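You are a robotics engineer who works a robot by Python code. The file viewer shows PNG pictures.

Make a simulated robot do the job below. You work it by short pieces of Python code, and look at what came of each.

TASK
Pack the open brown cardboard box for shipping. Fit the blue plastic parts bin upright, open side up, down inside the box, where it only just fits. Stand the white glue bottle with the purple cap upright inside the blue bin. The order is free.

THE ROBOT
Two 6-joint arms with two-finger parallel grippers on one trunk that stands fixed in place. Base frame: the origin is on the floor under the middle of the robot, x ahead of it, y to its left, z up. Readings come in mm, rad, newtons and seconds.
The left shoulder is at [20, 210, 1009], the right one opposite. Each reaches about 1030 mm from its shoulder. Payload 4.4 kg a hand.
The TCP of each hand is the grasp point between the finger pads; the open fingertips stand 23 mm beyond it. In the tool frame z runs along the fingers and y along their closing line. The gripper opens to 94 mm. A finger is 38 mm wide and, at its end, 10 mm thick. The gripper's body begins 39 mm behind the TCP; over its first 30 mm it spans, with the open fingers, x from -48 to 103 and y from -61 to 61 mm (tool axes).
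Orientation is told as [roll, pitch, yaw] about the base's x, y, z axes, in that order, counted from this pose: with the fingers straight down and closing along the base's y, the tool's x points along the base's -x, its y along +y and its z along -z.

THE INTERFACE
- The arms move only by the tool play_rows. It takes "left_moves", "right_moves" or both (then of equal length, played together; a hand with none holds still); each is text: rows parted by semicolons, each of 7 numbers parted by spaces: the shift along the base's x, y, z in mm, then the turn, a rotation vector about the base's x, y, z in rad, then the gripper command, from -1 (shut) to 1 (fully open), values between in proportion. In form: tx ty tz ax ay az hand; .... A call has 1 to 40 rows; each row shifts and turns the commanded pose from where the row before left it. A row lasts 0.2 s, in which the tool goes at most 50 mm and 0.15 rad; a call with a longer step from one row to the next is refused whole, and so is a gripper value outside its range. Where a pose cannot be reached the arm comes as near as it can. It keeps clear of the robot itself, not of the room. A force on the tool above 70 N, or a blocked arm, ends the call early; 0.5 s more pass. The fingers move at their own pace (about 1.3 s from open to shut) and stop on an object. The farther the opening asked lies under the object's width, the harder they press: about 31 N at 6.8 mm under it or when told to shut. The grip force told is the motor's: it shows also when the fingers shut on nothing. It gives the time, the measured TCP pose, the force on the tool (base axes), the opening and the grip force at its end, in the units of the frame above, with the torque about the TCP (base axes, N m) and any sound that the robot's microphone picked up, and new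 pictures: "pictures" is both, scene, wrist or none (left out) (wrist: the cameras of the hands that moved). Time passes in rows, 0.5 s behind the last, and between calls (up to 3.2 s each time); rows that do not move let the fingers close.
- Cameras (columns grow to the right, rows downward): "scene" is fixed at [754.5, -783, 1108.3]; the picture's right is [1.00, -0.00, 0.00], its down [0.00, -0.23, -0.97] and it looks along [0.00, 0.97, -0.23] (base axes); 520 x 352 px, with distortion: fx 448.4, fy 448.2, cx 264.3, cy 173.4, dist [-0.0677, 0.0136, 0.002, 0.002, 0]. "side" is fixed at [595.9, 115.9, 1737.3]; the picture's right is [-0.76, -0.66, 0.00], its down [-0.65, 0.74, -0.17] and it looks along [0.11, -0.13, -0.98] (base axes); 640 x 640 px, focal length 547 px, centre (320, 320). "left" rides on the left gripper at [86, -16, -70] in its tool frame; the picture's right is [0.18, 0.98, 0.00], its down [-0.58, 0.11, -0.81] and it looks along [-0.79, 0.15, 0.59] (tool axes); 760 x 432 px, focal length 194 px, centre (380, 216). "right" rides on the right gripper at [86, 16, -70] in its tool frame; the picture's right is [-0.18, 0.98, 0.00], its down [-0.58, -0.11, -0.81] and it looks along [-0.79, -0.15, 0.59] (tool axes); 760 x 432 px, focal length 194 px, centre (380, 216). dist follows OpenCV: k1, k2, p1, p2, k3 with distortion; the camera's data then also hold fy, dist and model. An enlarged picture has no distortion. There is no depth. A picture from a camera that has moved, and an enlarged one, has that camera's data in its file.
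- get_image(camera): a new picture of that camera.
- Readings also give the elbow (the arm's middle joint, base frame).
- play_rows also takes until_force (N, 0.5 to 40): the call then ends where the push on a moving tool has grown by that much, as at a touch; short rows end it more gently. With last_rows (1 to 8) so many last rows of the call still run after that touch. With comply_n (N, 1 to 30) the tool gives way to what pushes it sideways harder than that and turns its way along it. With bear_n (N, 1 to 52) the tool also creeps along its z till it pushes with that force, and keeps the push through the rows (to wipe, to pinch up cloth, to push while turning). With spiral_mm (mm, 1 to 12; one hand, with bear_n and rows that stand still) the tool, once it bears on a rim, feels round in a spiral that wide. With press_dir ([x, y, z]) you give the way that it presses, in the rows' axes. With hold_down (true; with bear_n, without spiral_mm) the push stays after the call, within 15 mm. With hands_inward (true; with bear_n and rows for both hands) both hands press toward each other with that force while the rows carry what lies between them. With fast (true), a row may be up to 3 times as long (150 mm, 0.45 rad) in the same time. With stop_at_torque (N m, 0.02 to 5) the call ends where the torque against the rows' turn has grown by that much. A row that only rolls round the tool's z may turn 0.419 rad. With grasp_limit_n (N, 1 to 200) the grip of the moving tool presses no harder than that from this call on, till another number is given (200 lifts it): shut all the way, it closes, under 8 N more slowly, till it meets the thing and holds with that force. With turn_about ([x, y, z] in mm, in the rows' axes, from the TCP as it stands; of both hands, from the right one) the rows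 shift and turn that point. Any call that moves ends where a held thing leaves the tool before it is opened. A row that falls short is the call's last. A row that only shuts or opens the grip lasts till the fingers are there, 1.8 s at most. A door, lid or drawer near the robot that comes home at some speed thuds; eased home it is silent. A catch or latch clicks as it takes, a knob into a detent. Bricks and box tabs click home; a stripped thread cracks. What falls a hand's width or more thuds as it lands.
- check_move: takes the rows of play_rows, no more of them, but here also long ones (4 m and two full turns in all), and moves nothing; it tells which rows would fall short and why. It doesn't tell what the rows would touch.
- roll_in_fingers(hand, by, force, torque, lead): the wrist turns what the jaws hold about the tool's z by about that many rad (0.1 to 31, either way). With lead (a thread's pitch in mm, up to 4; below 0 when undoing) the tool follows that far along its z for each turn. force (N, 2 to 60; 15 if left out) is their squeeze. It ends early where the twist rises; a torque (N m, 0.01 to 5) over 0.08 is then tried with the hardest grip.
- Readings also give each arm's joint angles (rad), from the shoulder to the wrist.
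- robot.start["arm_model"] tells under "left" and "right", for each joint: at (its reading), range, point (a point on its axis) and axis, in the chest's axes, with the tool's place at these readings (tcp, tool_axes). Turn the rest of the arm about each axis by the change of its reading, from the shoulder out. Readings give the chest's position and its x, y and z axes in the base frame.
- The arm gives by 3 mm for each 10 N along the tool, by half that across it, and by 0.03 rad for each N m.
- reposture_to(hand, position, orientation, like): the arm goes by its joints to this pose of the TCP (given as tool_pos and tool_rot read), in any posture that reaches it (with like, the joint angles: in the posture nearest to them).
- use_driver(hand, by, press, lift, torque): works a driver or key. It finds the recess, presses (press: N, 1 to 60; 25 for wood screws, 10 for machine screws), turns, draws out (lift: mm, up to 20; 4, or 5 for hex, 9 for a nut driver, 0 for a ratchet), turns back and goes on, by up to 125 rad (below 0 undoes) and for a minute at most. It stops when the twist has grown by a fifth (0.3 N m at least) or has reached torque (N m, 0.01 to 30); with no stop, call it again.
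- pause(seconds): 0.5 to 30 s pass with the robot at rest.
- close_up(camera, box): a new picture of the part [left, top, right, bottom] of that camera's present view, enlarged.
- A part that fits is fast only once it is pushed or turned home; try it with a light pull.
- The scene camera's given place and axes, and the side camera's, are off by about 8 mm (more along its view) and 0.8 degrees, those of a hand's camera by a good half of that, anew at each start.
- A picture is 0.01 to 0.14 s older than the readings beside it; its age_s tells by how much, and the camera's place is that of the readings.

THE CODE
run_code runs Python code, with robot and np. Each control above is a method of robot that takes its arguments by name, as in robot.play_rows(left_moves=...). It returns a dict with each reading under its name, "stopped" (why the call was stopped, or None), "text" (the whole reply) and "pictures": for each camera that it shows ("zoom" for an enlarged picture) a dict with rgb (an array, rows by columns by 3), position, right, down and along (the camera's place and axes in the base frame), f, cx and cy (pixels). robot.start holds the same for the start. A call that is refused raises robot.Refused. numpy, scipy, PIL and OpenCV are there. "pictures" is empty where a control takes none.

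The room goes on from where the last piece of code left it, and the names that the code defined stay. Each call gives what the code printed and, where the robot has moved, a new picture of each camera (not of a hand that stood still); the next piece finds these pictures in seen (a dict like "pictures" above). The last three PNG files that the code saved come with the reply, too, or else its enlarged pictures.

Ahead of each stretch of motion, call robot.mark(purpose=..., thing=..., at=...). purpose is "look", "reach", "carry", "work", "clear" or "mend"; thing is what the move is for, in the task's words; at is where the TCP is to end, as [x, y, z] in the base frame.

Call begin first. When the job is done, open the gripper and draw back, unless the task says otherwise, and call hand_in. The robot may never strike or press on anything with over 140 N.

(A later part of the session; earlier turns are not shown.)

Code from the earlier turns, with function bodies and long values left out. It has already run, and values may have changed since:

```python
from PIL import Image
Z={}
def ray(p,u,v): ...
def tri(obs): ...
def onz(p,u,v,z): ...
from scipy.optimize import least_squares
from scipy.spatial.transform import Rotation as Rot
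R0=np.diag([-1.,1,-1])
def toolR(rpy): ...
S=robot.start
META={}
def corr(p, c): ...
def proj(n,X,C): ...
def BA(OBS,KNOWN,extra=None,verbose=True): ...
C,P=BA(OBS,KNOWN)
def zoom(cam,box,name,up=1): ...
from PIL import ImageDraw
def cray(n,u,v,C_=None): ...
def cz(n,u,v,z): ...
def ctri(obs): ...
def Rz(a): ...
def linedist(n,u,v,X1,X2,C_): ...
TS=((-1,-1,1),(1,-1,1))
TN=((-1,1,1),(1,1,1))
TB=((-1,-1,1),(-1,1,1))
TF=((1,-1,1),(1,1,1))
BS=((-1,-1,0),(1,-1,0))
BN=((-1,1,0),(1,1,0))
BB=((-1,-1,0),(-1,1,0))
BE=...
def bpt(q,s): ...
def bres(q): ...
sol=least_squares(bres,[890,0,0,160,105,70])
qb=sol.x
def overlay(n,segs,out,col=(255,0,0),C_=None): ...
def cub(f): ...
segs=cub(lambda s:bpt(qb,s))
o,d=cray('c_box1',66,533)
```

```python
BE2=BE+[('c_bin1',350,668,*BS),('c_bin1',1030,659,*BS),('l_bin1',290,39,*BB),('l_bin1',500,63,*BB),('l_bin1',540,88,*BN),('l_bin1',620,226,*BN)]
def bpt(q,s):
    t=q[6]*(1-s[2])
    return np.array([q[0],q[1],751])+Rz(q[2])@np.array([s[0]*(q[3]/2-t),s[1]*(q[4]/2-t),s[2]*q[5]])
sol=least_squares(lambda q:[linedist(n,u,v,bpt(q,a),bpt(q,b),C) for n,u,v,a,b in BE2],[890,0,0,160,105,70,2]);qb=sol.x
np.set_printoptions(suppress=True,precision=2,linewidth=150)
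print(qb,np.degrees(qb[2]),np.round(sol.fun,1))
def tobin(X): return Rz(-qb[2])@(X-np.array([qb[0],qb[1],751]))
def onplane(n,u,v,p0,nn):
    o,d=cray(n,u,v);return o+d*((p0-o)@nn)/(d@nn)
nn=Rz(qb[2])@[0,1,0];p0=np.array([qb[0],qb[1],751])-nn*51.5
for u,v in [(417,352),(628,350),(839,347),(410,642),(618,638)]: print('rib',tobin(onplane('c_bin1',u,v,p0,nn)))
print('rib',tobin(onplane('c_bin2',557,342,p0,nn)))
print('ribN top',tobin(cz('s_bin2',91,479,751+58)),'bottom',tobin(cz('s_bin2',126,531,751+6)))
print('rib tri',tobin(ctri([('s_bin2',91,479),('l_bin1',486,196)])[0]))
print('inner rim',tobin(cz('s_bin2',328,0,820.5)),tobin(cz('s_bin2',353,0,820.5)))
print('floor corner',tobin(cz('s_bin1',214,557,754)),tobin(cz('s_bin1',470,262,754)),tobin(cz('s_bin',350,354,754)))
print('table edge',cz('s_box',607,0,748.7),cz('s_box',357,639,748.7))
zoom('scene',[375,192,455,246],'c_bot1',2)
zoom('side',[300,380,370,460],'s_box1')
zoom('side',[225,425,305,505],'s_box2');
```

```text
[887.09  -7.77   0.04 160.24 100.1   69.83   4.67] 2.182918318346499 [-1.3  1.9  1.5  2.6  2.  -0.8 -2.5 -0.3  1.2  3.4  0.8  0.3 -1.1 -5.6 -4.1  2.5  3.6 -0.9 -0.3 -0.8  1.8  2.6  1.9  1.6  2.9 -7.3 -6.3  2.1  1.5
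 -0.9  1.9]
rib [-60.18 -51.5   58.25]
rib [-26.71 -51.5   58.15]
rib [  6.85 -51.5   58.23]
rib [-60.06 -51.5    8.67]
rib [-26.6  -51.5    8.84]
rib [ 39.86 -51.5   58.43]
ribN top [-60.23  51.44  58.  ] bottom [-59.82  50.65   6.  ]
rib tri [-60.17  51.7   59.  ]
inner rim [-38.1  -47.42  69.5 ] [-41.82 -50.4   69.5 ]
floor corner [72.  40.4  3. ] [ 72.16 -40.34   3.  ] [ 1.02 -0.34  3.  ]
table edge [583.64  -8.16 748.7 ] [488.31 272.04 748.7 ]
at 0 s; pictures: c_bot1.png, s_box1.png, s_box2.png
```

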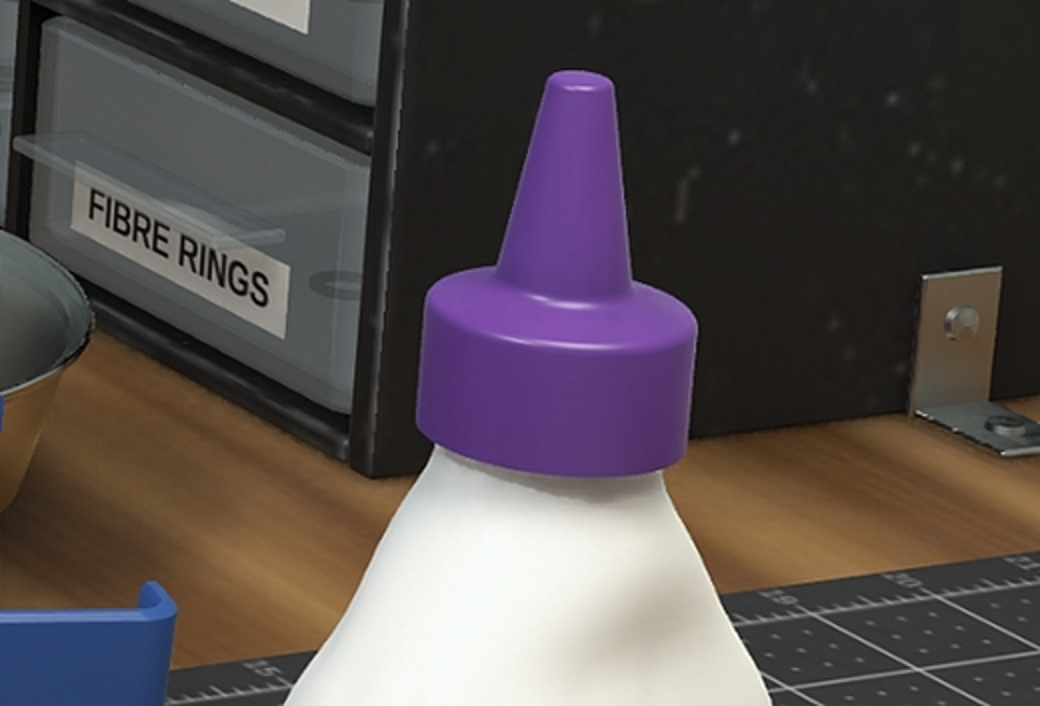

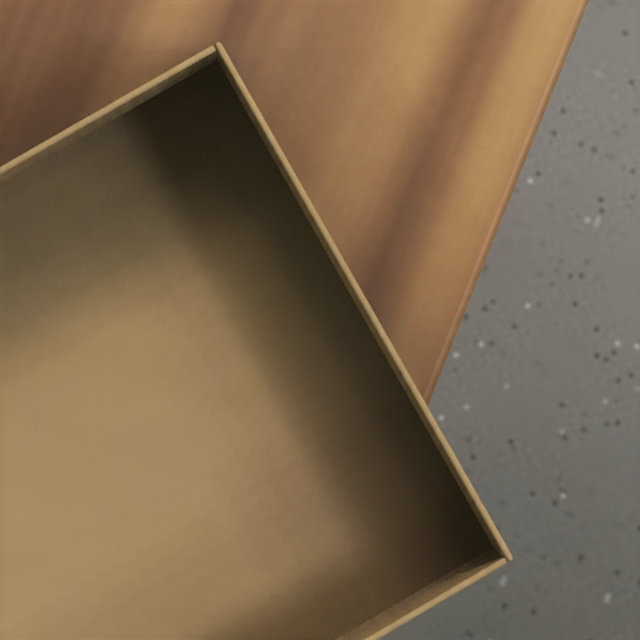

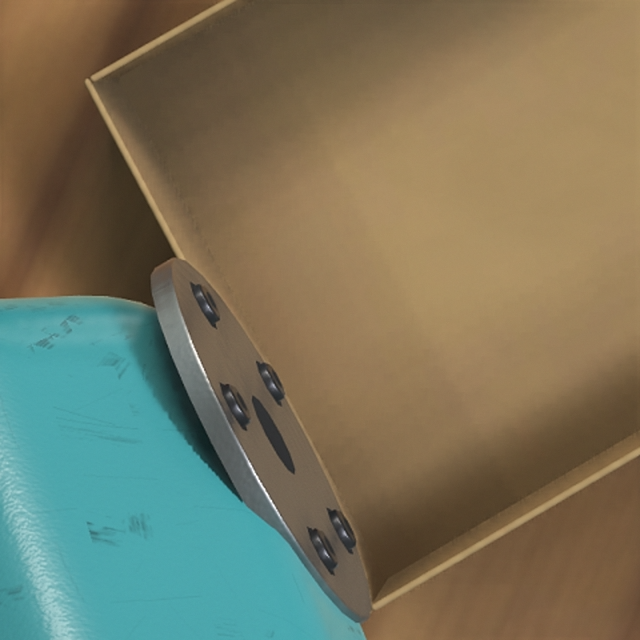

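```python
bc=np.array([978,-158.4,0.])
o,_=cray('c_bot1',500,300);nn=bc-o;nn[2]=0;nn/=np.linalg.norm(nn);tt=np.array([nn[1],-nn[0],0])
for n,u,v in [('c_bot1',581,80),('c_bot1',497,266),('c_bot1',632,281),('c_bot1',425,300),('c_bot1',697,325),('c_bot1',416,417),('c_bot1',688,447),('c_bot1',436,446),('c_bot1',663,472),('c_bot1',376,550),('c_bot1',707,560),('c_bot1',330,640),('c_bot1',750,650),('c_bot',177,160),('c_bot',282,160),('c_bot',165,305),('c_bot',268,310)]:
    X=onplane(n,u,v,bc,nn);print(u,v,round((X-bc)@tt,1),round(X[2],1))
for u,v in [(148,300),(160,243),(330,215),(385,250),(416,305),(402,370),(290,397),(170,362)]:
    print(cz('s_bot',u,v,840)-bc)
for u,v in [(205,505),(250,530),(320,540),(385,537),(428,510),(439,470)]:
    print('b',cz('s_bot',u,v,755)-bc)
AM=S['arm_model'];CH=np.array(S['chest position'])
def fk(h,q):
    m=AM[h];R=np.eye(3);t=np.zeros(3);pts=[]
    for i in range(7):
        a=np.array(m['axis'][i]);p=np.array(m['point'][i]);pts.append(R@p+t+CH)
        if np.linalg.norm(a)<.5: continue
        Ri=Rot.from_rotvec(a/np.linalg.norm(a)*(q[i]-m['at'][i])).as_matrix()
        t=R@(p-Ri@p)+t;R=R@Ri
    return R@np.array(m['tcp'])+t+CH,R@np.array(m['tool_axes']).T,pts
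def ik(h,p,R,q0=None):
    m=AM[h];idx=[0,1,3,4,5,6];q0=np.array(m['at'] if q0 is None else q0)
    lo=np.array(m['range'])[idx,0];hi=np.array(m['range'])[idx,1]
    def f(x):
        q=np.zeros(7);q[idx]=x;pp,RR,_=fk(h,q)
        return np.concatenate([pp-p,300*Rot.from_matrix(RR@R.T).as_rotvec()])
    s=least_squares(f,np.clip(q0[idx],lo+1e-4,hi-1e-4),bounds=(lo,hi));q=np.zeros(7);q[idx]=s.x
    return q,round(float(np.linalg.norm(s.fun)),1)
def frombin(v): return np.array([qb[0],qb[1],751])+Rz(qb[2])@np.array(v,float)
boxc=np.array([600.3,173.2,751]);boxyaw=np.radians(70.75)
for h in ['left','right']:
  for sy in [1,-1]:
    for tilt in [15,20,25,30]:
        g=np.array([-10,sy*48.5,60])
        q1,e1=ik(h,frombin(g),toolR([0,-np.radians(tilt),qb[2]]))
        q1b,e1b=ik(h,frombin(g)+[0,0,70],toolR([0,-np.radians(tilt),qb[2]]))
        q2,e2=ik(h,boxc+Rz(boxyaw)@g,toolR([0,-np.radians(tilt),boxyaw]))
        print(h,sy,tilt,q1,e1,e1b,q2,e2)
```

```text
581 80 0.1 926.1
497 266 -7.2 903.4
632 281 7.3 903.3
425 300 -14.6 898.5
697 325 14.6 898.9
416 417 -14.6 884.4
688 447 14.8 884.5
436 446 -12.2 881.2
663 472 12.4 881.2
376 550 -17.8 867.7
707 560 17.9 871.3
330 640 -22.1 856.0
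750 650 23.3 861.2
177 160 -27.6 841.6
282 160 27.1 849.7
165 305 -28.3 751.4
268 310 27.3 759.2
[ 27.63  18.91 840.  ]
[ 35.64   5.72 840.  ]
[  8.69 -27.5  840.  ]
[ -7.93 -29.46 840.  ]
[-23.52 -23.54 840.  ]
[-32.39  -8.42 840.  ]
[-16.24  14.97 840.  ]
[ 12.4   27.51 840.  ]
b [ 15.03  28.56 755.  ]
b [  1.09  25.94 755.  ]
b [-15.03  15.76 755.  ]
b [-27.65   3.72 755.  ]
b [-31.25  -9.58 755.  ]
b [-25.87 -20.06 755.  ]
left 1 15 [-0.26  1.38  0.    0.75 -0.53  0.91  0.56] 0.0 0.0 [-0.14  0.79  0.    2.22 -1.38  0.62  2.7 ] 0.0
left 1 20 [-0.26  1.33  0.    0.9  -0.65  0.75  0.68] 0.0 0.0 [-0.15  0.8   0.    2.23 -1.46  0.69  2.79] 0.0
left 1 25 [-0.25  1.29  0.    1.04 -0.82  0.61  0.85] 0.0 0.0 [-0.17  0.82  0.    2.23 -1.51  0.78  2.85] 0.0
left 1 30 [-0.23  1.25  0.    1.16 -1.07  0.5   1.09] 0.0 0.0 [-0.18  0.84  0.    2.24 -1.55  0.86  2.91] 0.0
left -1 15 [-0.37  1.62  0.    0.29 -0.47  1.14  0.53] 6.9 7.5 [-0.2   0.91  0.    1.9  -1.09  0.69  2.4 ] 0.0
left -1 20 [-0.37  1.52  0.    0.55 -0.57  0.94  0.65] 0.0 0.0 [-0.21  0.92  0.    1.91 -1.19  0.75  2.5 ] 0.0
left -1 25 [-0.36  1.44  0.    0.77 -0.72  0.76  0.82] 0.0 0.0 [-0.22  0.94  0.    1.92 -1.28  0.82  2.59] 0.0
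left -1 30 [-0.35  1.39  0.    0.93 -0.93  0.62  1.02] 0.0 0.0 [-0.23  0.95  0.    1.93 -1.34  0.89  2.66] 0.0
right 1 15 [-0.34  1.55  0.    0.42 -0.46  1.07  0.46] 0.0 0.0 [-0.65  1.06  0.    1.79 -0.45  0.31 -0.16] 0.0
right 1 20 [-0.34  1.44  0.    0.7  -0.58  0.84  0.6 ] 0.0 0.0 [-0.64  1.05  0.    1.83 -0.43  0.2  -0.2 ] 0.0
right 1 25 [-0.34  1.38  0.    0.88 -0.73  0.68  0.75] 0.0 0.0 [-0.59  1.03  0.    1.94 -0.89  0.03  0.21] 0.0
right 1 30 [-0.33  1.34  0.    1.02 -0.94  0.55  0.96] 0.0 0.0 [-0.6   1.03  0.    1.93 -0.59 -0.05 -0.07] 0.0
right -1 15 [-0.24  1.37  0.    0.74 -0.5   0.9   0.44] 0.0 0.0 [-0.54  1.12  0.    1.52 -0.28  0.49 -0.46] 0.0
right -1 20 [-0.23  1.32  0.    0.9  -0.61  0.73  0.55] 0.0 0.0 [-0.53  1.11  0.    1.55 -0.19  0.4  -0.56] 0.0
right -1 25 [-0.23  1.27  0.    1.04 -0.76  0.59  0.71] 0.0 0.0 [-0.51  1.1   0.    1.55 -0.04  0.33 -0.71] 0.0
right -1 30 [-0.21  1.24  0.    1.16 -1.01  0.46  0.94] 0.0 0.0 [-0.29  1.09  0.    1.68 -2.64 -0.2   1.68] 0.0
at 0 s; pictures: none, as the robot has not moved
```

```python
from math import comb
last=dict(S)
def pose(h): return np.array(last[h+'_tool_pos'],float),toolR(last[h+'_tool_rot'])
def bez(Pts,s):
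    n=len(Pts)-1;return sum(comb(n,i)*s**i*(1-s)**(n-i)*np.array(p,float) for i,p in enumerate(Pts))
def sm(x): x=np.clip(x,0,1);return x*x*(3-2*x)
def plan(h,pts,R1,g0,g1,vmax=40,wmax=0.11,rwin=(0,1),gwin=(0,0.7),nmin=3,start=None):
    p0,Ra=start or pose(h);Pts=[p0]+list(pts)
    ss=np.linspace(0,1,400);cur=np.array([bez(Pts,s) for s in ss]);L=np.concatenate([[0],np.cumsum(np.linalg.norm(np.diff(cur,axis=0),axis=1))]);L=L/max(L[-1],1e-9)
    rv=Rot.from_matrix(R1@Ra.T).as_rotvec() if R1 is not None else np.zeros(3)
    for n in range(nmin,41):
        t=np.linspace(0,1,n+1);u=0.75*sm(t)+0.25*t
        X=np.stack([np.interp(u,L,cur[:,k]) for k in range(3)],1)
        w=np.clip((u-rwin[0])/(rwin[1]-rwin[0]),0,1)
        if rwin!=(0,1): w=0.5*w+0.5*sm(w)
        dX=np.diff(X,axis=0);dW=np.diff(w)[:,None]*rv
        if np.linalg.norm(dX,axis=1).max()<=vmax and np.linalg.norm(dW,axis=1).max()<=wmax: break
    g=g0+(g1-g0)*np.clip((t[1:]-gwin[0])/(gwin[1]-gwin[0]),0,1)
    rows='; '.join('%.2f %.2f %.2f %.5f %.5f %.5f %.3f'%(*a,*b,c) for a,b,c in zip(dX,dW,g))
    return rows,X,[Rot.from_rotvec(rv*k).as_matrix()@Ra for k in w]
def play(h,rows,**kw):
    global last
    r=robot.play_rows(**{h+'_moves':rows},**kw);last.update(r)
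    print(r['text']);return r
def Rx(a): return Rot.from_euler('x',a).as_matrix()
def Ry(a): return Rot.from_euler('y',a).as_matrix()
Rg=Rz(qb[2])@Rx(np.radians(-2.0))@Ry(np.radians(-18))@R0
pg=frombin([0,49.3,70]);pre=pg-50*Rg[:,2]
rows,X,Rs=plan('left',[pre-100*Rg[:,2]+[-20,30,0],pre],Rg,1,-0.15)
print(pg,pre,len(X));print(robot.check_move(left_moves=rows)['text'])
robot.mark(purpose='reach',thing='blue plastic parts bin',at=pg.round(1).tolist())
r=play('left',rows)
```

```text
[885.22  41.5  821.  ] [869.71  42.57 868.52] 15
every row is in reach
t: 3.3
left_tool_pos: [869.3, 44.8, 868.4]
left_tool_rot: [-0.037, -0.313, 0.049]
left_wrist_force: [0.0, 0.3, 0.0]
left_ft_torque: [-0.01, 0.0, -0.01]
left_opening: 40.3
left_gripper_force: 0.0
left_joint angles: [-0.276, 1.248, 0.0, 0.906, -0.539, 0.829, 0.6]
left_elbow: [457.3, 129.9, 1154.1]
right_tool_pos: [558.6, -192.1, 1018.9]
right_tool_rot: [0.0, 0.0, 0.0]
right_wrist_force: [-0.1, 0.5, -0.2]
right_ft_torque: [-0.04, 0.01, -0.03]
right_opening: 93.9
right_gripper_force: 0.1
right_joint angles: [-0.265, 0.459, 0.0, 1.963, -0.449, 0.867, 0.583]
right_elbow: [253.9, -285.7, 1406.0]
left joints allow a turn about the tool's z of: [3.491, -2.269]
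chest position: [-0.4, 0.7, 1008.8]
chest axes: [[1.0, 0.0, 0.0], [0.0, 1.0, 0.0], [0.0, 0.0, 1.0]]
at 3 s; pictures: scene, left, side
```

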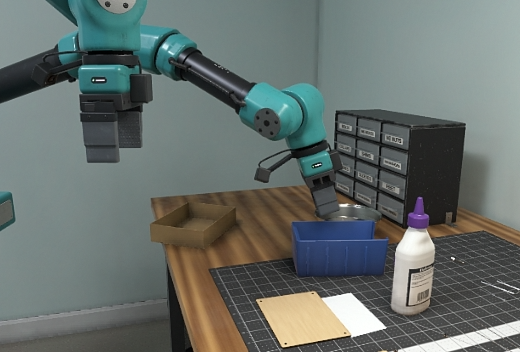

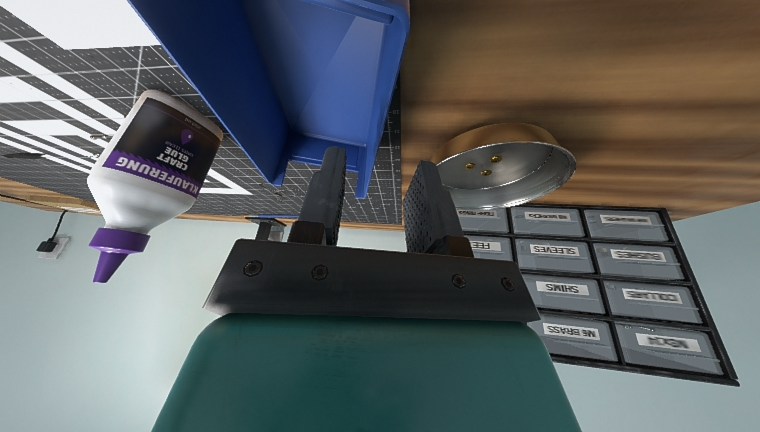

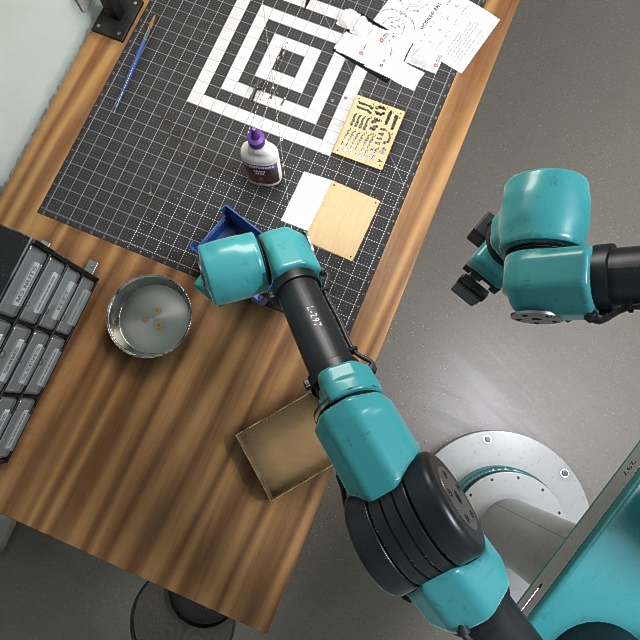

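```python
r=robot.get_image(camera='left');print(r.keys());print(r['text'])
print({a:b for a,b in r['pictures']['left'].items() if a!='rgb'})
zoom('left',[70,0,600,300],'l_2',2)
zoom('scene',[280,150,380,240],'c_2',2)
def fingers(p,R,op):
    s=[]
    for sy in(-1,1):
        for yy in (op/2,op/2+10):
            c=[p+R@np.array([x,sy*yy,z]) for x,z in[(-19,0),(-19,23),(19,23),(19,0)]]
            s+=[(c[i],c[i+1]) for i in range(3)]
    return s
segs=cub(lambda s:bpt(qb,s))+fingers(*pose('left'),40.3)
zoom('side',[225,425,305,505],'s_box3')
overlay('l_2',segs,'o1');overlay('c_2',segs,'o2')
print(proj('l_2',P['tip'],C))
```

```text
dict_keys(['stopped', 'text', 'taken', 'pictures'])
taken
{'position': array([765.2,  24.8, 907.5]), 'right': array([-0.21,  0.97, -0.09]), 'down': array([0.3 , 0.15, 0.94]), 'along': array([ 0.93,  0.17, -0.32]), 'f': 193.7, 'cx': 380.0, 'cy': 216.0, 'age_s': 0.023}
[[ 77.19 802.62]]
at 3 s; pictures: s_box3.png, o1.png, o2.png
```

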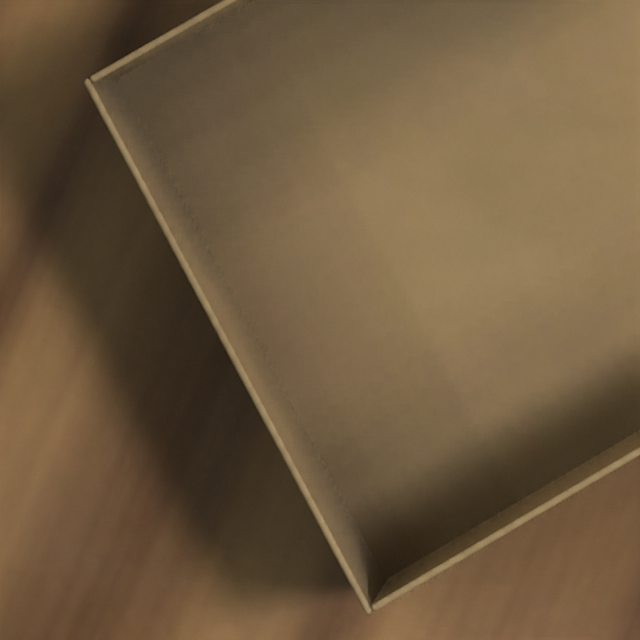

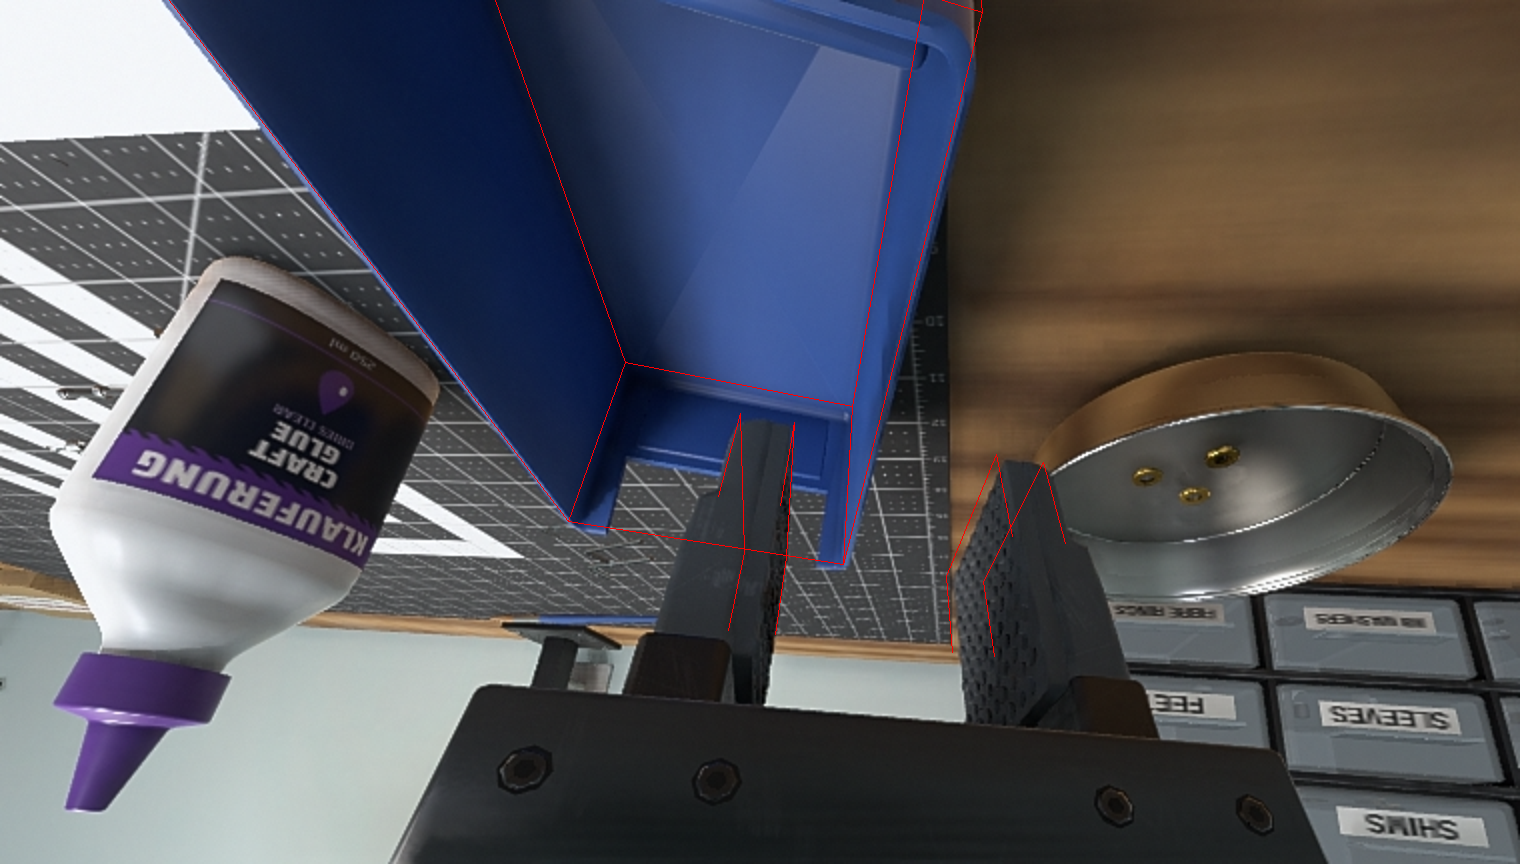

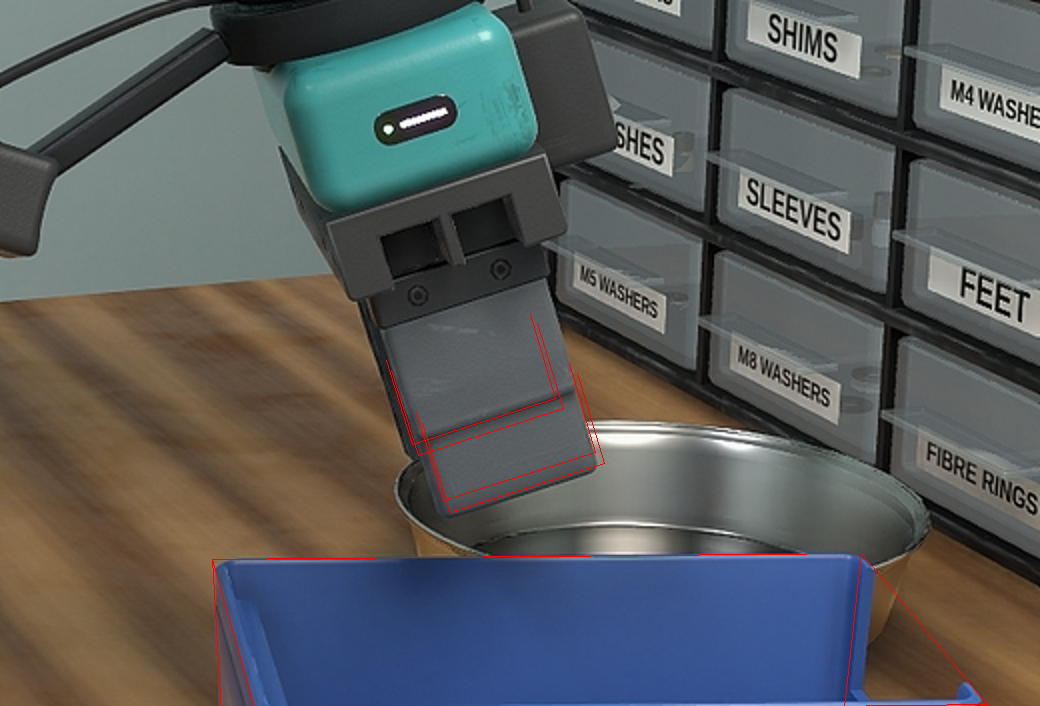

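```python
POSES={'l_2':pose('left')}
rows,X,Rs=plan('left',[pg+[0,0.5,0.5]],Rg,-0.15,-0.15,vmax=16)
rows+='; 0 0 0 0 0 0 -1'
r=play('left',rows)
```

```text
t: 5.2
left_tool_pos: [884.5, 42.0, 819.6]
left_tool_rot: [-0.038, -0.315, 0.051]
left_wrist_force: [0.2, 0.4, 0.8]
left_ft_torque: [-0.11, -0.04, 0.03]
left_opening: 2.6
left_gripper_force: 31.5
left_joint angles: [-0.255, 1.363, 0.0, 0.763, -0.522, 0.841, 0.56]
left_elbow: [468.9, 118.0, 1100.4]
right_tool_pos: [558.6, -192.0, 1018.9]
right_tool_rot: [0.0, 0.0, 0.0]
right_wrist_force: [1.1, 0.3, -0.4]
right_ft_torque: [0.0, 0.01, 0.0]
right_opening: 93.9
right_gripper_force: 0.0
right_joint angles: [-0.265, 0.459, 0.0, 1.963, -0.449, 0.867, 0.583]
right_elbow: [253.9, -285.7, 1406.0]
left joints allow a turn about the tool's z of: [3.491, -2.443]
chest position: [-0.4, 0.7, 1008.8]
chest axes: [[1.0, 0.0, 0.0], [0.0, 1.0, 0.0], [0.0, 0.0, 1.0]]
at 5 s; pictures: scene, left, side
```

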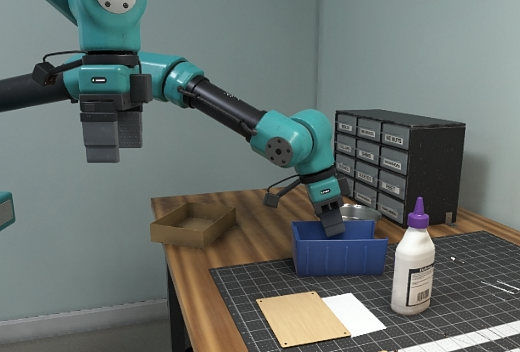

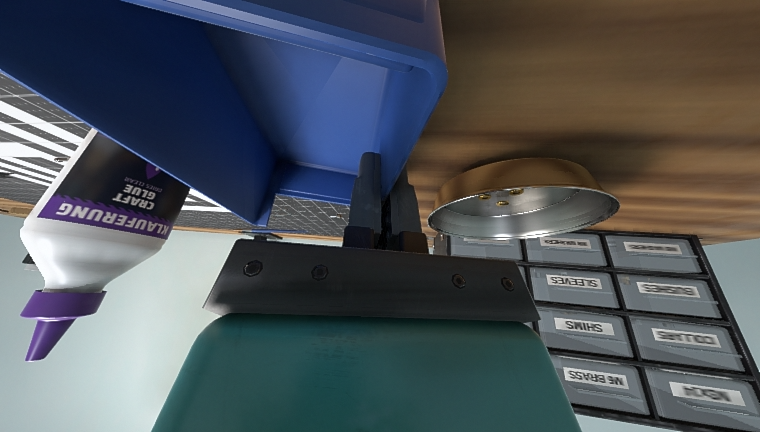

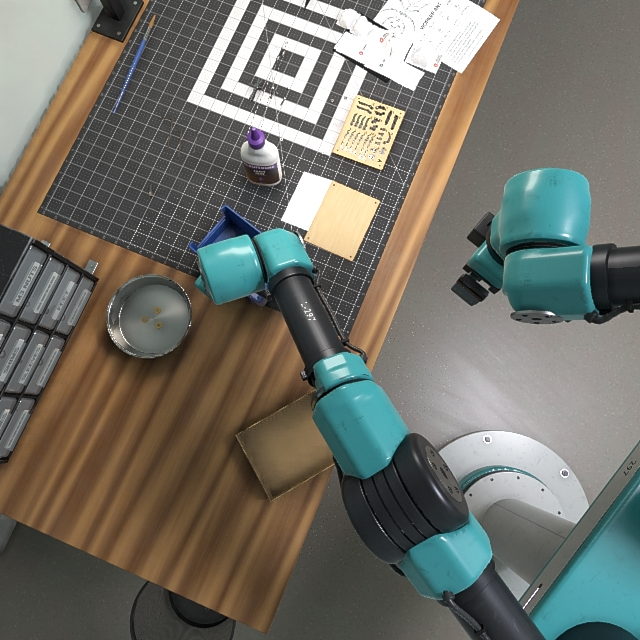

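```python
zoom('scene',[280,205,400,286],'c_3',2)
zoom('side',[170,185,310,325],'s_3')
zoom('left',[0,0,530,300],'l_3',2)
POSES['l_3']=pose('left')
segs=cub(lambda s:bpt(qb,s))+fingers(*pose('left'),3)
overlay('c_3',segs,'o1');overlay('s_3',segs,'o2');overlay('l_3',segs,'o3')
cs=np.array([cz('s_box1',220,41,788.1),cz('s_box1',514,559,788.1),cz('s_box3',367,614,788.1),cz('s_box3',84,79,788.1)])
print(cs,cs.mean(0),[(np.linalg.norm(cs[i]-cs[i-1]).round(1),np.degrees(np.arctan2(*(cs[i]-cs[i-1])[1::-1])).round(2)) for i in range(4)])
```

```text
[[631.42  72.3  788.1 ]
 [513.3  113.77 788.1 ]
 [569.85 274.3  788.1 ]
 [687.92 232.66 788.1 ]] [600.62 173.26 788.1 ] [(np.float64(170.0), np.float64(-109.41)), (np.float64(125.2), np.float64(160.65)), (np.float64(170.2), np.float64(70.6)), (np.float64(125.2), np.float64(-19.43))]
at 5 s; pictures: o1.png, o2.png, o3.png
```

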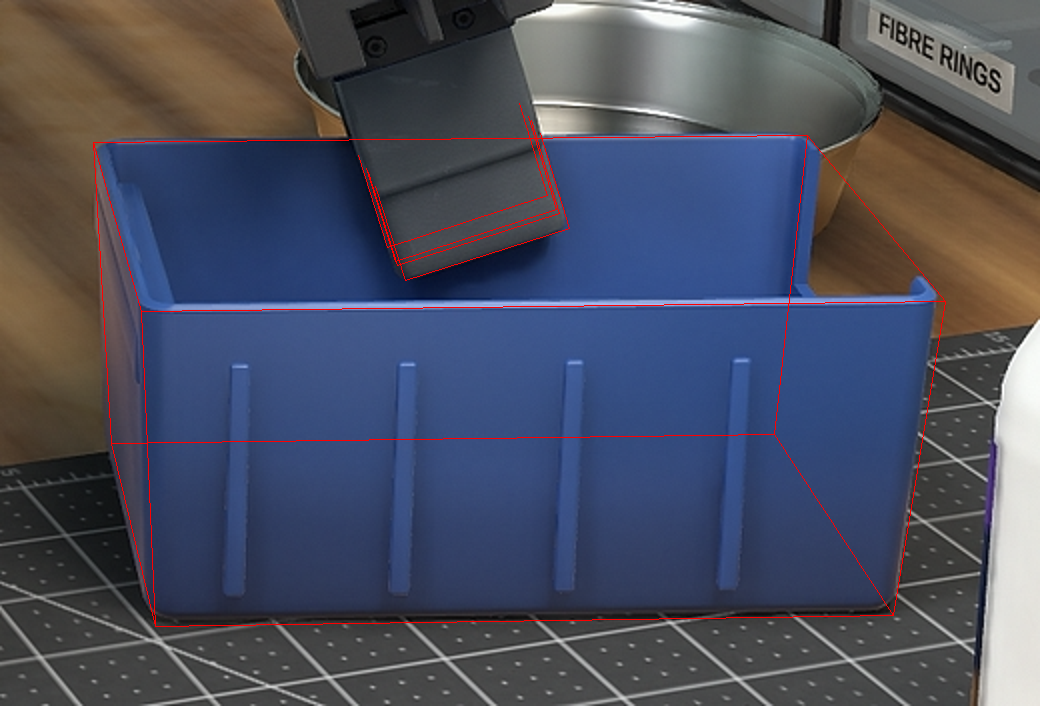

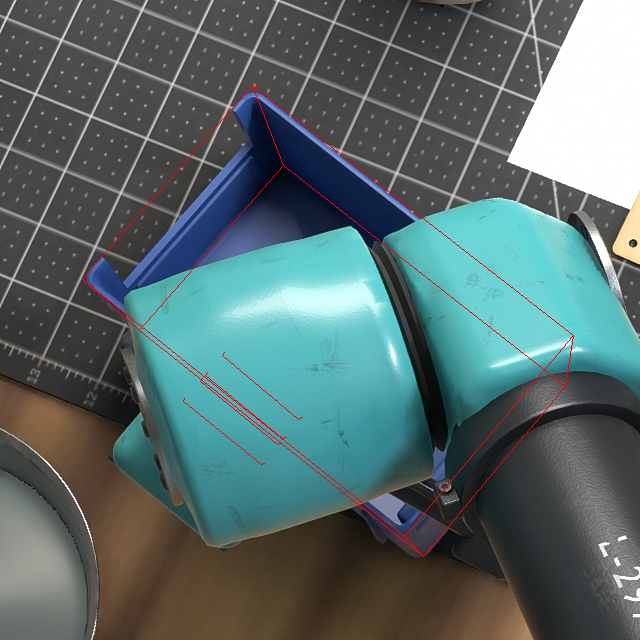

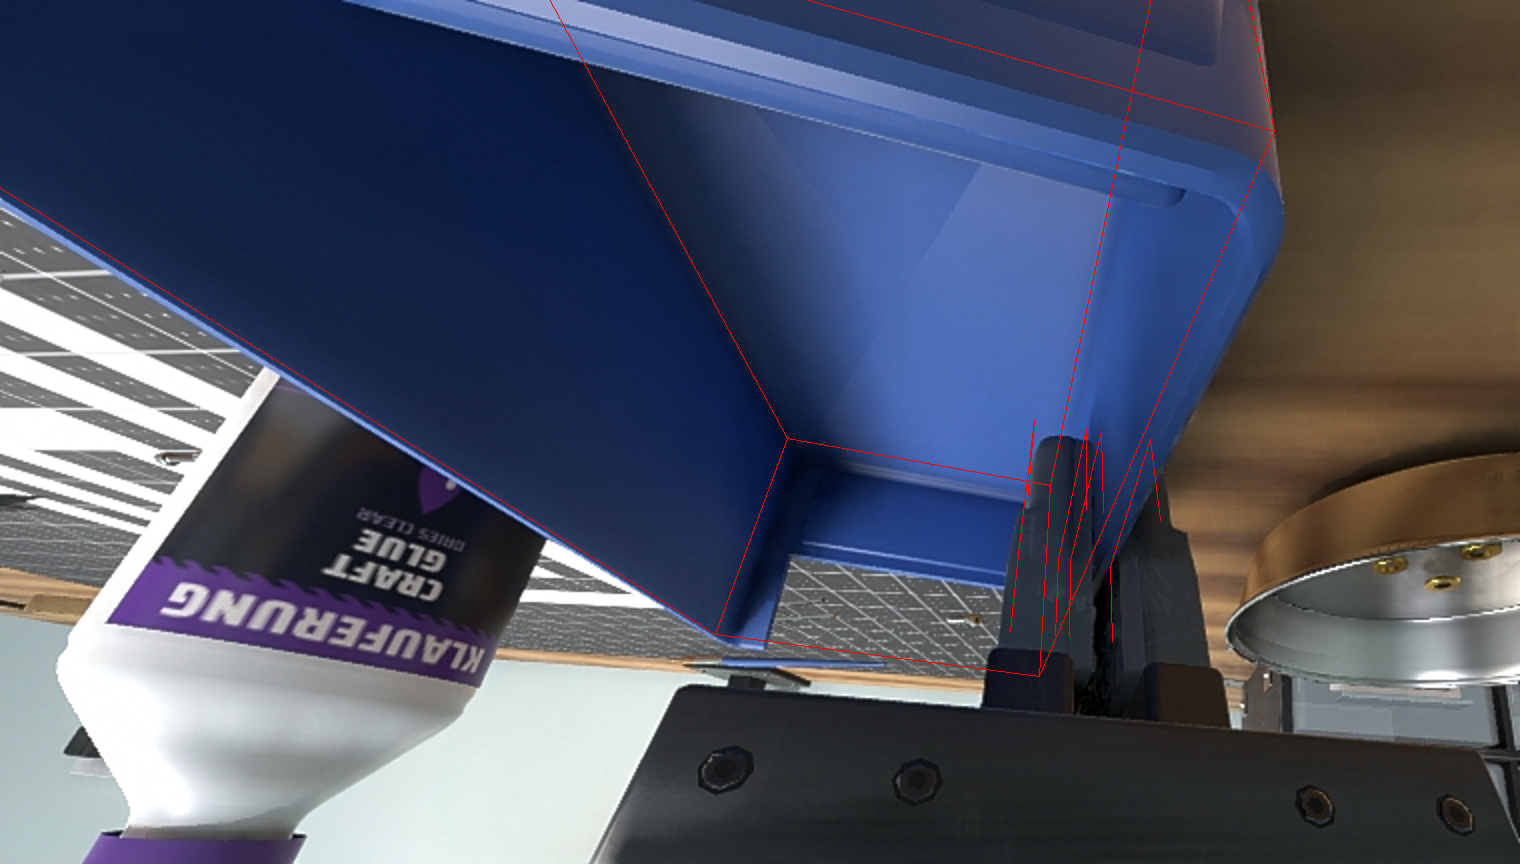

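```python
boxc=np.array([600.6,173.3,750.6]);boxyaw=np.radians(70.6)
pG,RG=pose('left')
gin=tobin(pG);Rin=Rz(-qb[2])@RG
ph=boxc+Rz(boxyaw)@gin+[0,0,53];Rh=Rz(boxyaw)@Rin
rows,X,Rs=plan('left',[pG+[-5,0,110],pG+[-90,10,90],ph+[40,-20,50],ph],Rh,-1,-1,vmax=36,wmax=0.12,rwin=(0.1,0.95))
print(ph,len(X));print(X.round(0))
q=None
for x,R in list(zip(X,Rs))[::3]+[(X[-1],Rs[-1])]:
    q,e=ik('left',x,R,q);print(q,e)
ck=robot.check_move(left_moves=rows)['text'];print(ck)
if ck.startswith('every row'):
    robot.mark(purpose='carry',thing='blue plastic parts bin',at=(ph-[0,0,53]).round(1).tolist())
    r=play('left',rows+'; 0 0 0 0 0 0 -1')
```

```text
[553.37 189.19 872.2 ] 22
[[884.  42. 820.]
 [884.  42. 827.]
 [883.  42. 838.]
 [879.  43. 852.]
 [872.  44. 867.]
 [859.  47. 882.]
 [841.  53. 894.]
 [819.  61. 901.]
 [796.  70. 906.]
 [771.  80. 909.]
 [747.  91. 910.]
 [722. 103. 910.]
 [697. 114. 909.]
 [673. 126. 908.]
 [650. 138. 905.]
 [629. 149. 902.]
 [610. 159. 899.]
 [592. 168. 894.]
 [578. 176. 889.]
 [566. 183. 883.]
 [558. 187. 877.]
 [553. 189. 872.]]
[-0.25  1.37  0.    0.76 -0.53  0.84  0.56] 0.0
[-0.27  1.31  0.    0.82 -0.52  0.85  0.57] 0.0
[-0.29  1.13  0.    1.11 -0.63  0.78  0.82] 0.0
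[-0.29  0.96  0.    1.48 -0.85  0.7   1.33] 0.0
[-0.28  0.83  0.    1.77 -1.02  0.71  1.86] 0.0
[-0.26  0.74  0.    1.99 -1.11  0.72  2.26] 0.0
[-0.22  0.68  0.    2.15 -1.2   0.7   2.51] 0.0
[-0.19  0.67  0.    2.24 -1.31  0.68  2.63] 0.0
[-0.19  0.67  0.    2.24 -1.31  0.68  2.63] 0.0
every row is in reach
t: 9.7
left_tool_pos: [553.5, 187.6, 874.1]
left_tool_rot: [-0.037, -0.317, 1.243]
left_wrist_force: [0.7, -0.4, -1.2]
left_ft_torque: [0.03, 0.07, 0.0]
left_opening: 2.7
left_gripper_force: 31.3
left_joint angles: [-0.19, 0.668, 0.0, 2.232, -1.297, 0.681, 2.62]
left_elbow: [336.4, 269.6, 1346.6]
right_tool_pos: [558.6, -192.0, 1018.9]
right_tool_rot: [0.0, 0.0, 0.0]
right_wrist_force: [-0.1, 0.0, 1.0]
right_ft_torque: [-0.02, 0.0, 0.0]
right_opening: 93.9
right_gripper_force: 0.0
right_joint angles: [-0.265, 0.459, 0.0, 1.963, -0.449, 0.867, 0.583]
right_elbow: [253.9, -285.7, 1406.0]
left joints allow a turn about the tool's z of: [5.585, -0.349]
chest position: [-0.4, 0.7, 1008.8]
chest axes: [[1.0, 0.0, 0.0], [0.0, 1.0, 0.0], [0.0, 0.0, 1.0]]
at 10 s; pictures: scene, left, side
```

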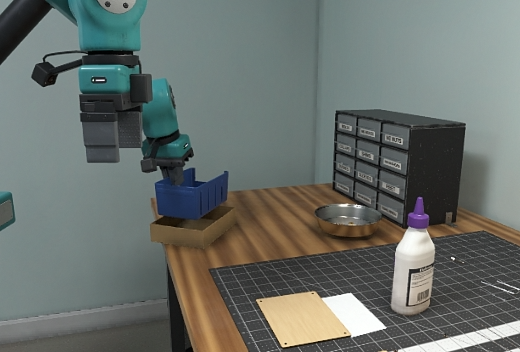

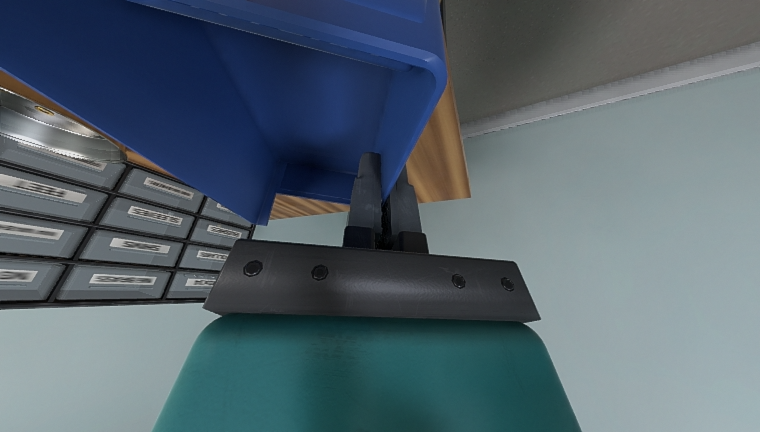

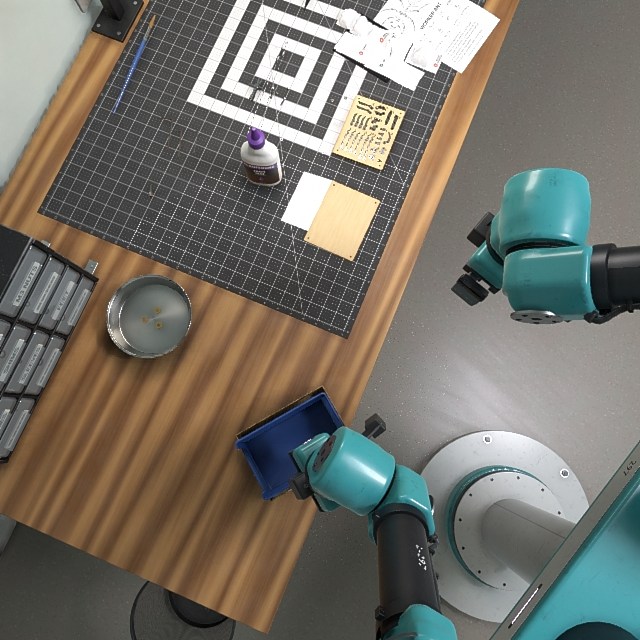

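```python
def held_bin():
    p,R=pose('left');Rb=R@Rin.T;return p-Rb@gin,Rb
def binpt(pb,Rb,s):
    t=4*(1-s[2]);return pb+Rb@np.array([s[0]*(80-t),s[1]*(50-t),s[2]*69.8])
def boxpt(s): return np.array([boxc[0],boxc[1],748.7])+Rz(boxyaw)@np.array([s[0]*85,s[1]*62.6,s[2]*39.4])
pb,Rb=held_bin();print(pb,Rot.from_matrix(Rb).as_euler('xyz',degrees=True))
segs=cub(lambda s:binpt(pb,Rb,s))+cub(boxpt)
zoom('side',[228,383,353,508],'s_4',2)
zoom('scene',[125,160,260,252],'c_4',2)
zoom('right',[555,0,760,170],'r_4',2)
overlay('s_4',segs,'o1');overlay('c_4',segs,'o2');overlay('r_4',segs,'o3')
```

```text
[600.69 171.77 805.45] [ 0.06 -0.11 70.5 ]
at 10 s; pictures: o1.png, o2.png, o3.png
```

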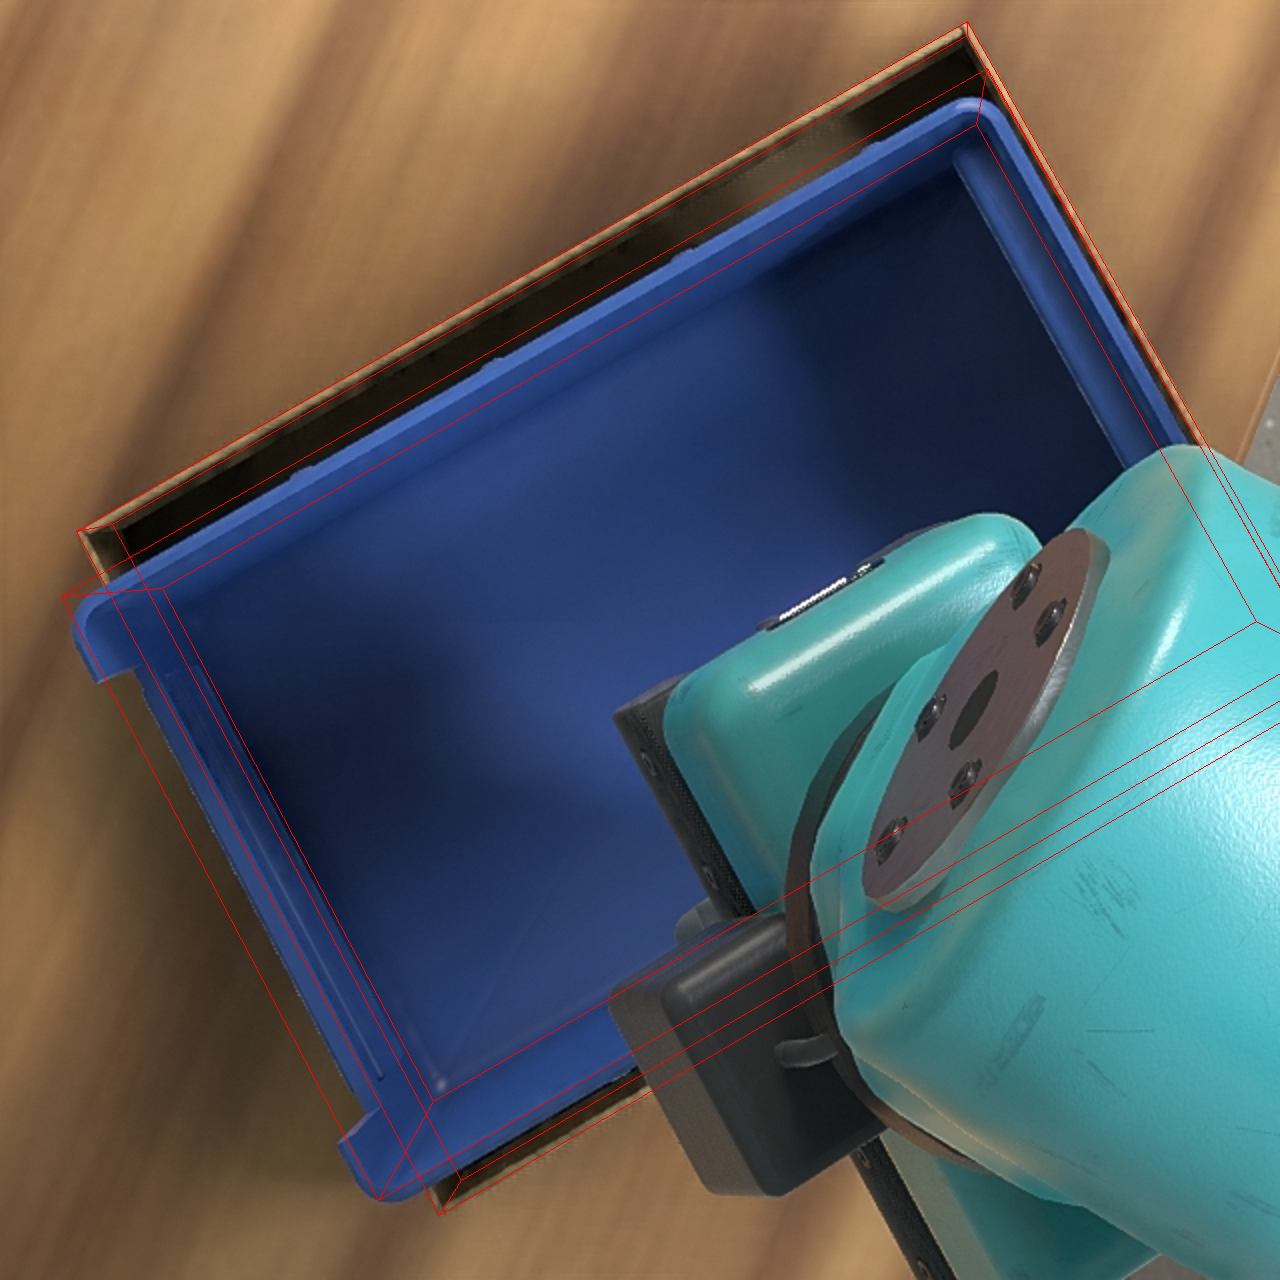

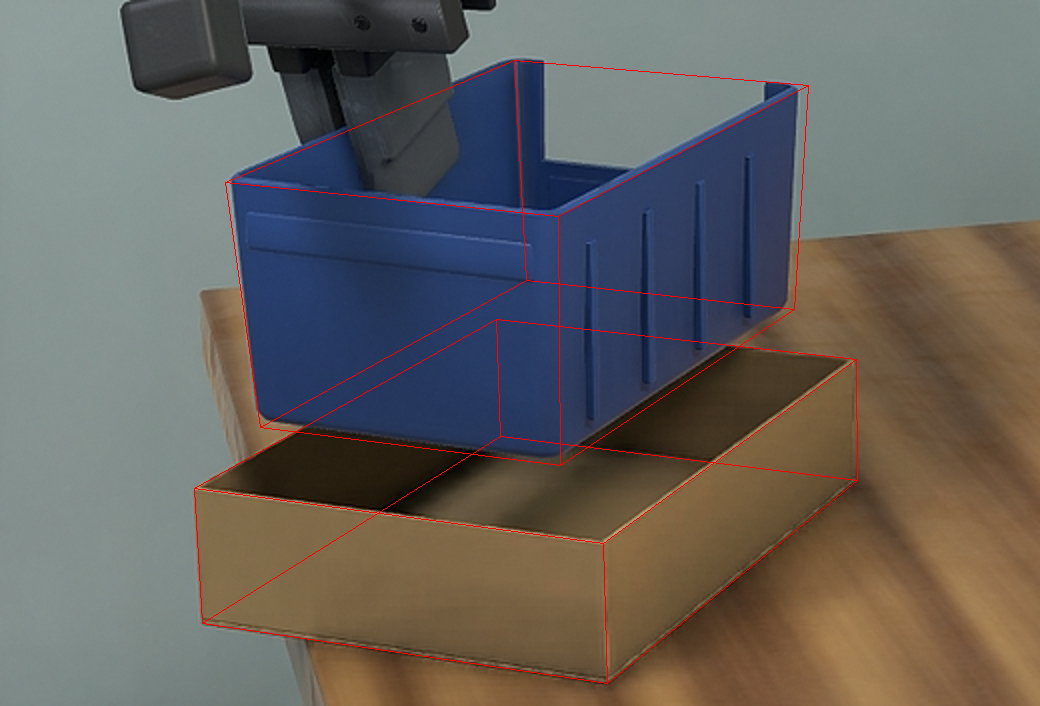

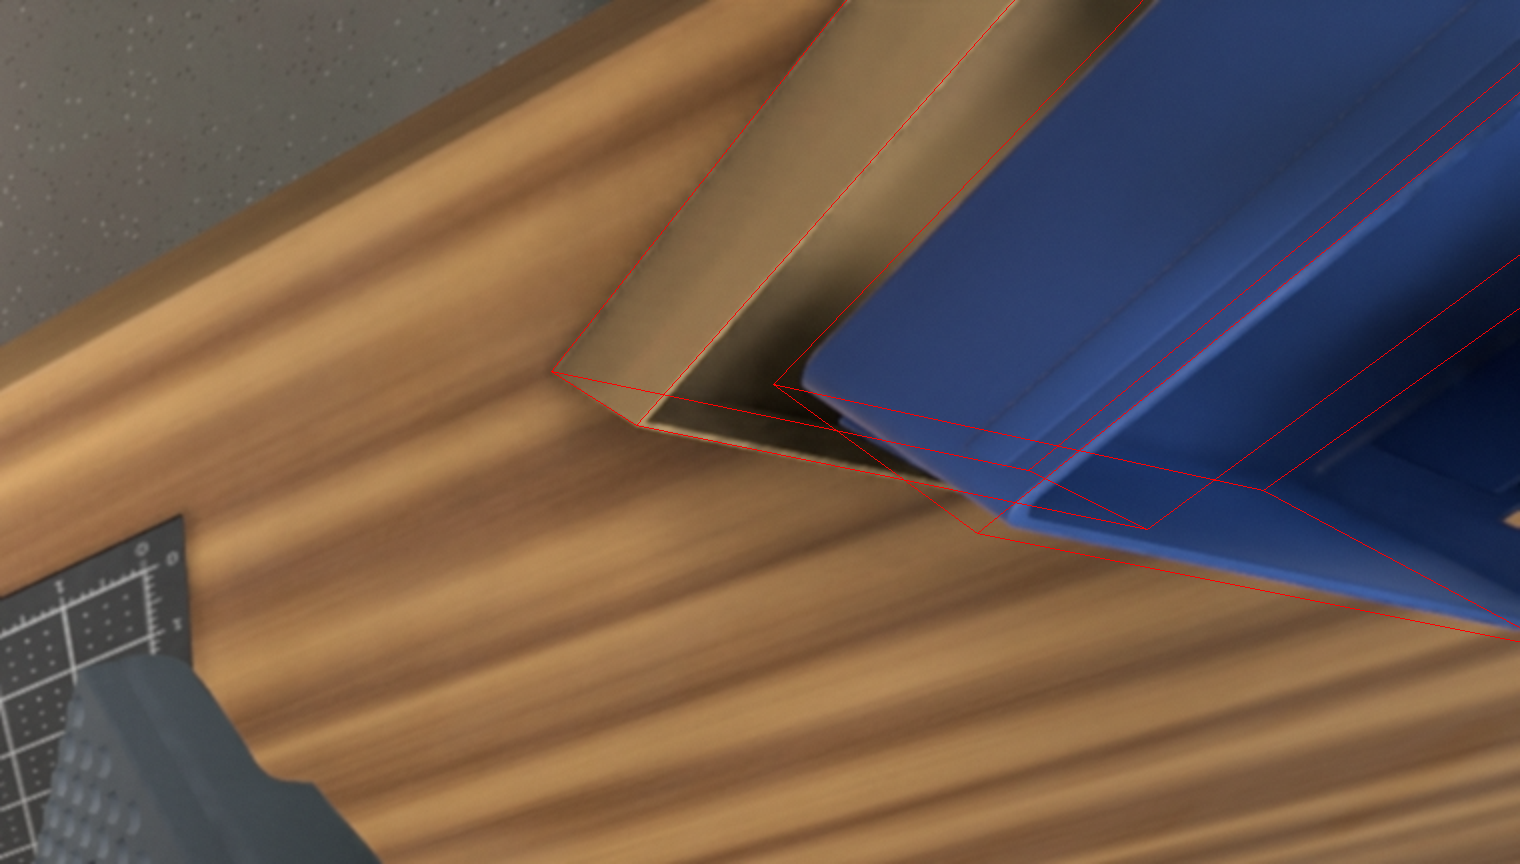

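```python
d=boxc-pb+Rb@np.array([-0.6,-2.0,0]);print(d)
rows='; '.join(['%.2f %.2f -5 0 0 0 -1'%(d[0]/2,d[1]/2)]*2+['0 0 -5 0 0 0 -1']*8+['0 0 -2.5 0 0 0 -1']*4)
r=play('left',rows,until_force=4)
pb,Rb=held_bin();print(pb,Rot.from_matrix(Rb).as_euler('xyz',degrees=True))
segs=cub(lambda s:binpt(pb,Rb,s))+cub(boxpt)
zoom('side',[228,383,353,508],'s_5',1)
zoom('scene',[125,160,260,252],'c_5',2)
overlay('s_5',segs,'o1');overlay('c_5',segs,'o2')
```

```text
[  1.6    0.29 -54.86]
t: 13.1
left_tool_pos: [555.0, 187.9, 818.9]
left_tool_rot: [-0.043, -0.313, 1.245]
left_wrist_force: [0.8, -0.3, 0.4]
left_ft_torque: [0.03, -0.08, 0.0]
left_opening: 2.7
left_gripper_force: 30.8
left_joint angles: [-0.124, 0.768, 0.0, 2.243, -1.51, 0.646, 2.801]
left_elbow: [373.0, 273.7, 1313.6]
right_tool_pos: [558.5, -192.1, 1018.9]
right_tool_rot: [0.0, 0.0, 0.0]
right_wrist_force: [-0.2, 0.5, 0.3]
right_ft_torque: [0.02, 0.03, 0.01]
right_opening: 93.9
right_gripper_force: 0.1
right_joint angles: [-0.265, 0.459, 0.0, 1.963, -0.449, 0.867, 0.583]
right_elbow: [253.9, -285.7, 1406.0]
left joints allow a turn about the tool's z of: [5.76, -0.175]
chest position: [-0.4, 0.7, 1008.8]
chest axes: [[1.0, 0.0, 0.0], [0.0, 1.0, 0.0], [0.0, 0.0, 1.0]]
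stopped in row 14 (left hand): the force on the tool changed by as much as was asked; the commanded pose now lies on the row's line, as far along as the tool got
[602.47 171.69 750.54] [-0.27  0.11 70.51]
at 13 s; pictures: scene, left, side, c_5.png, o1.png, o2.png
```

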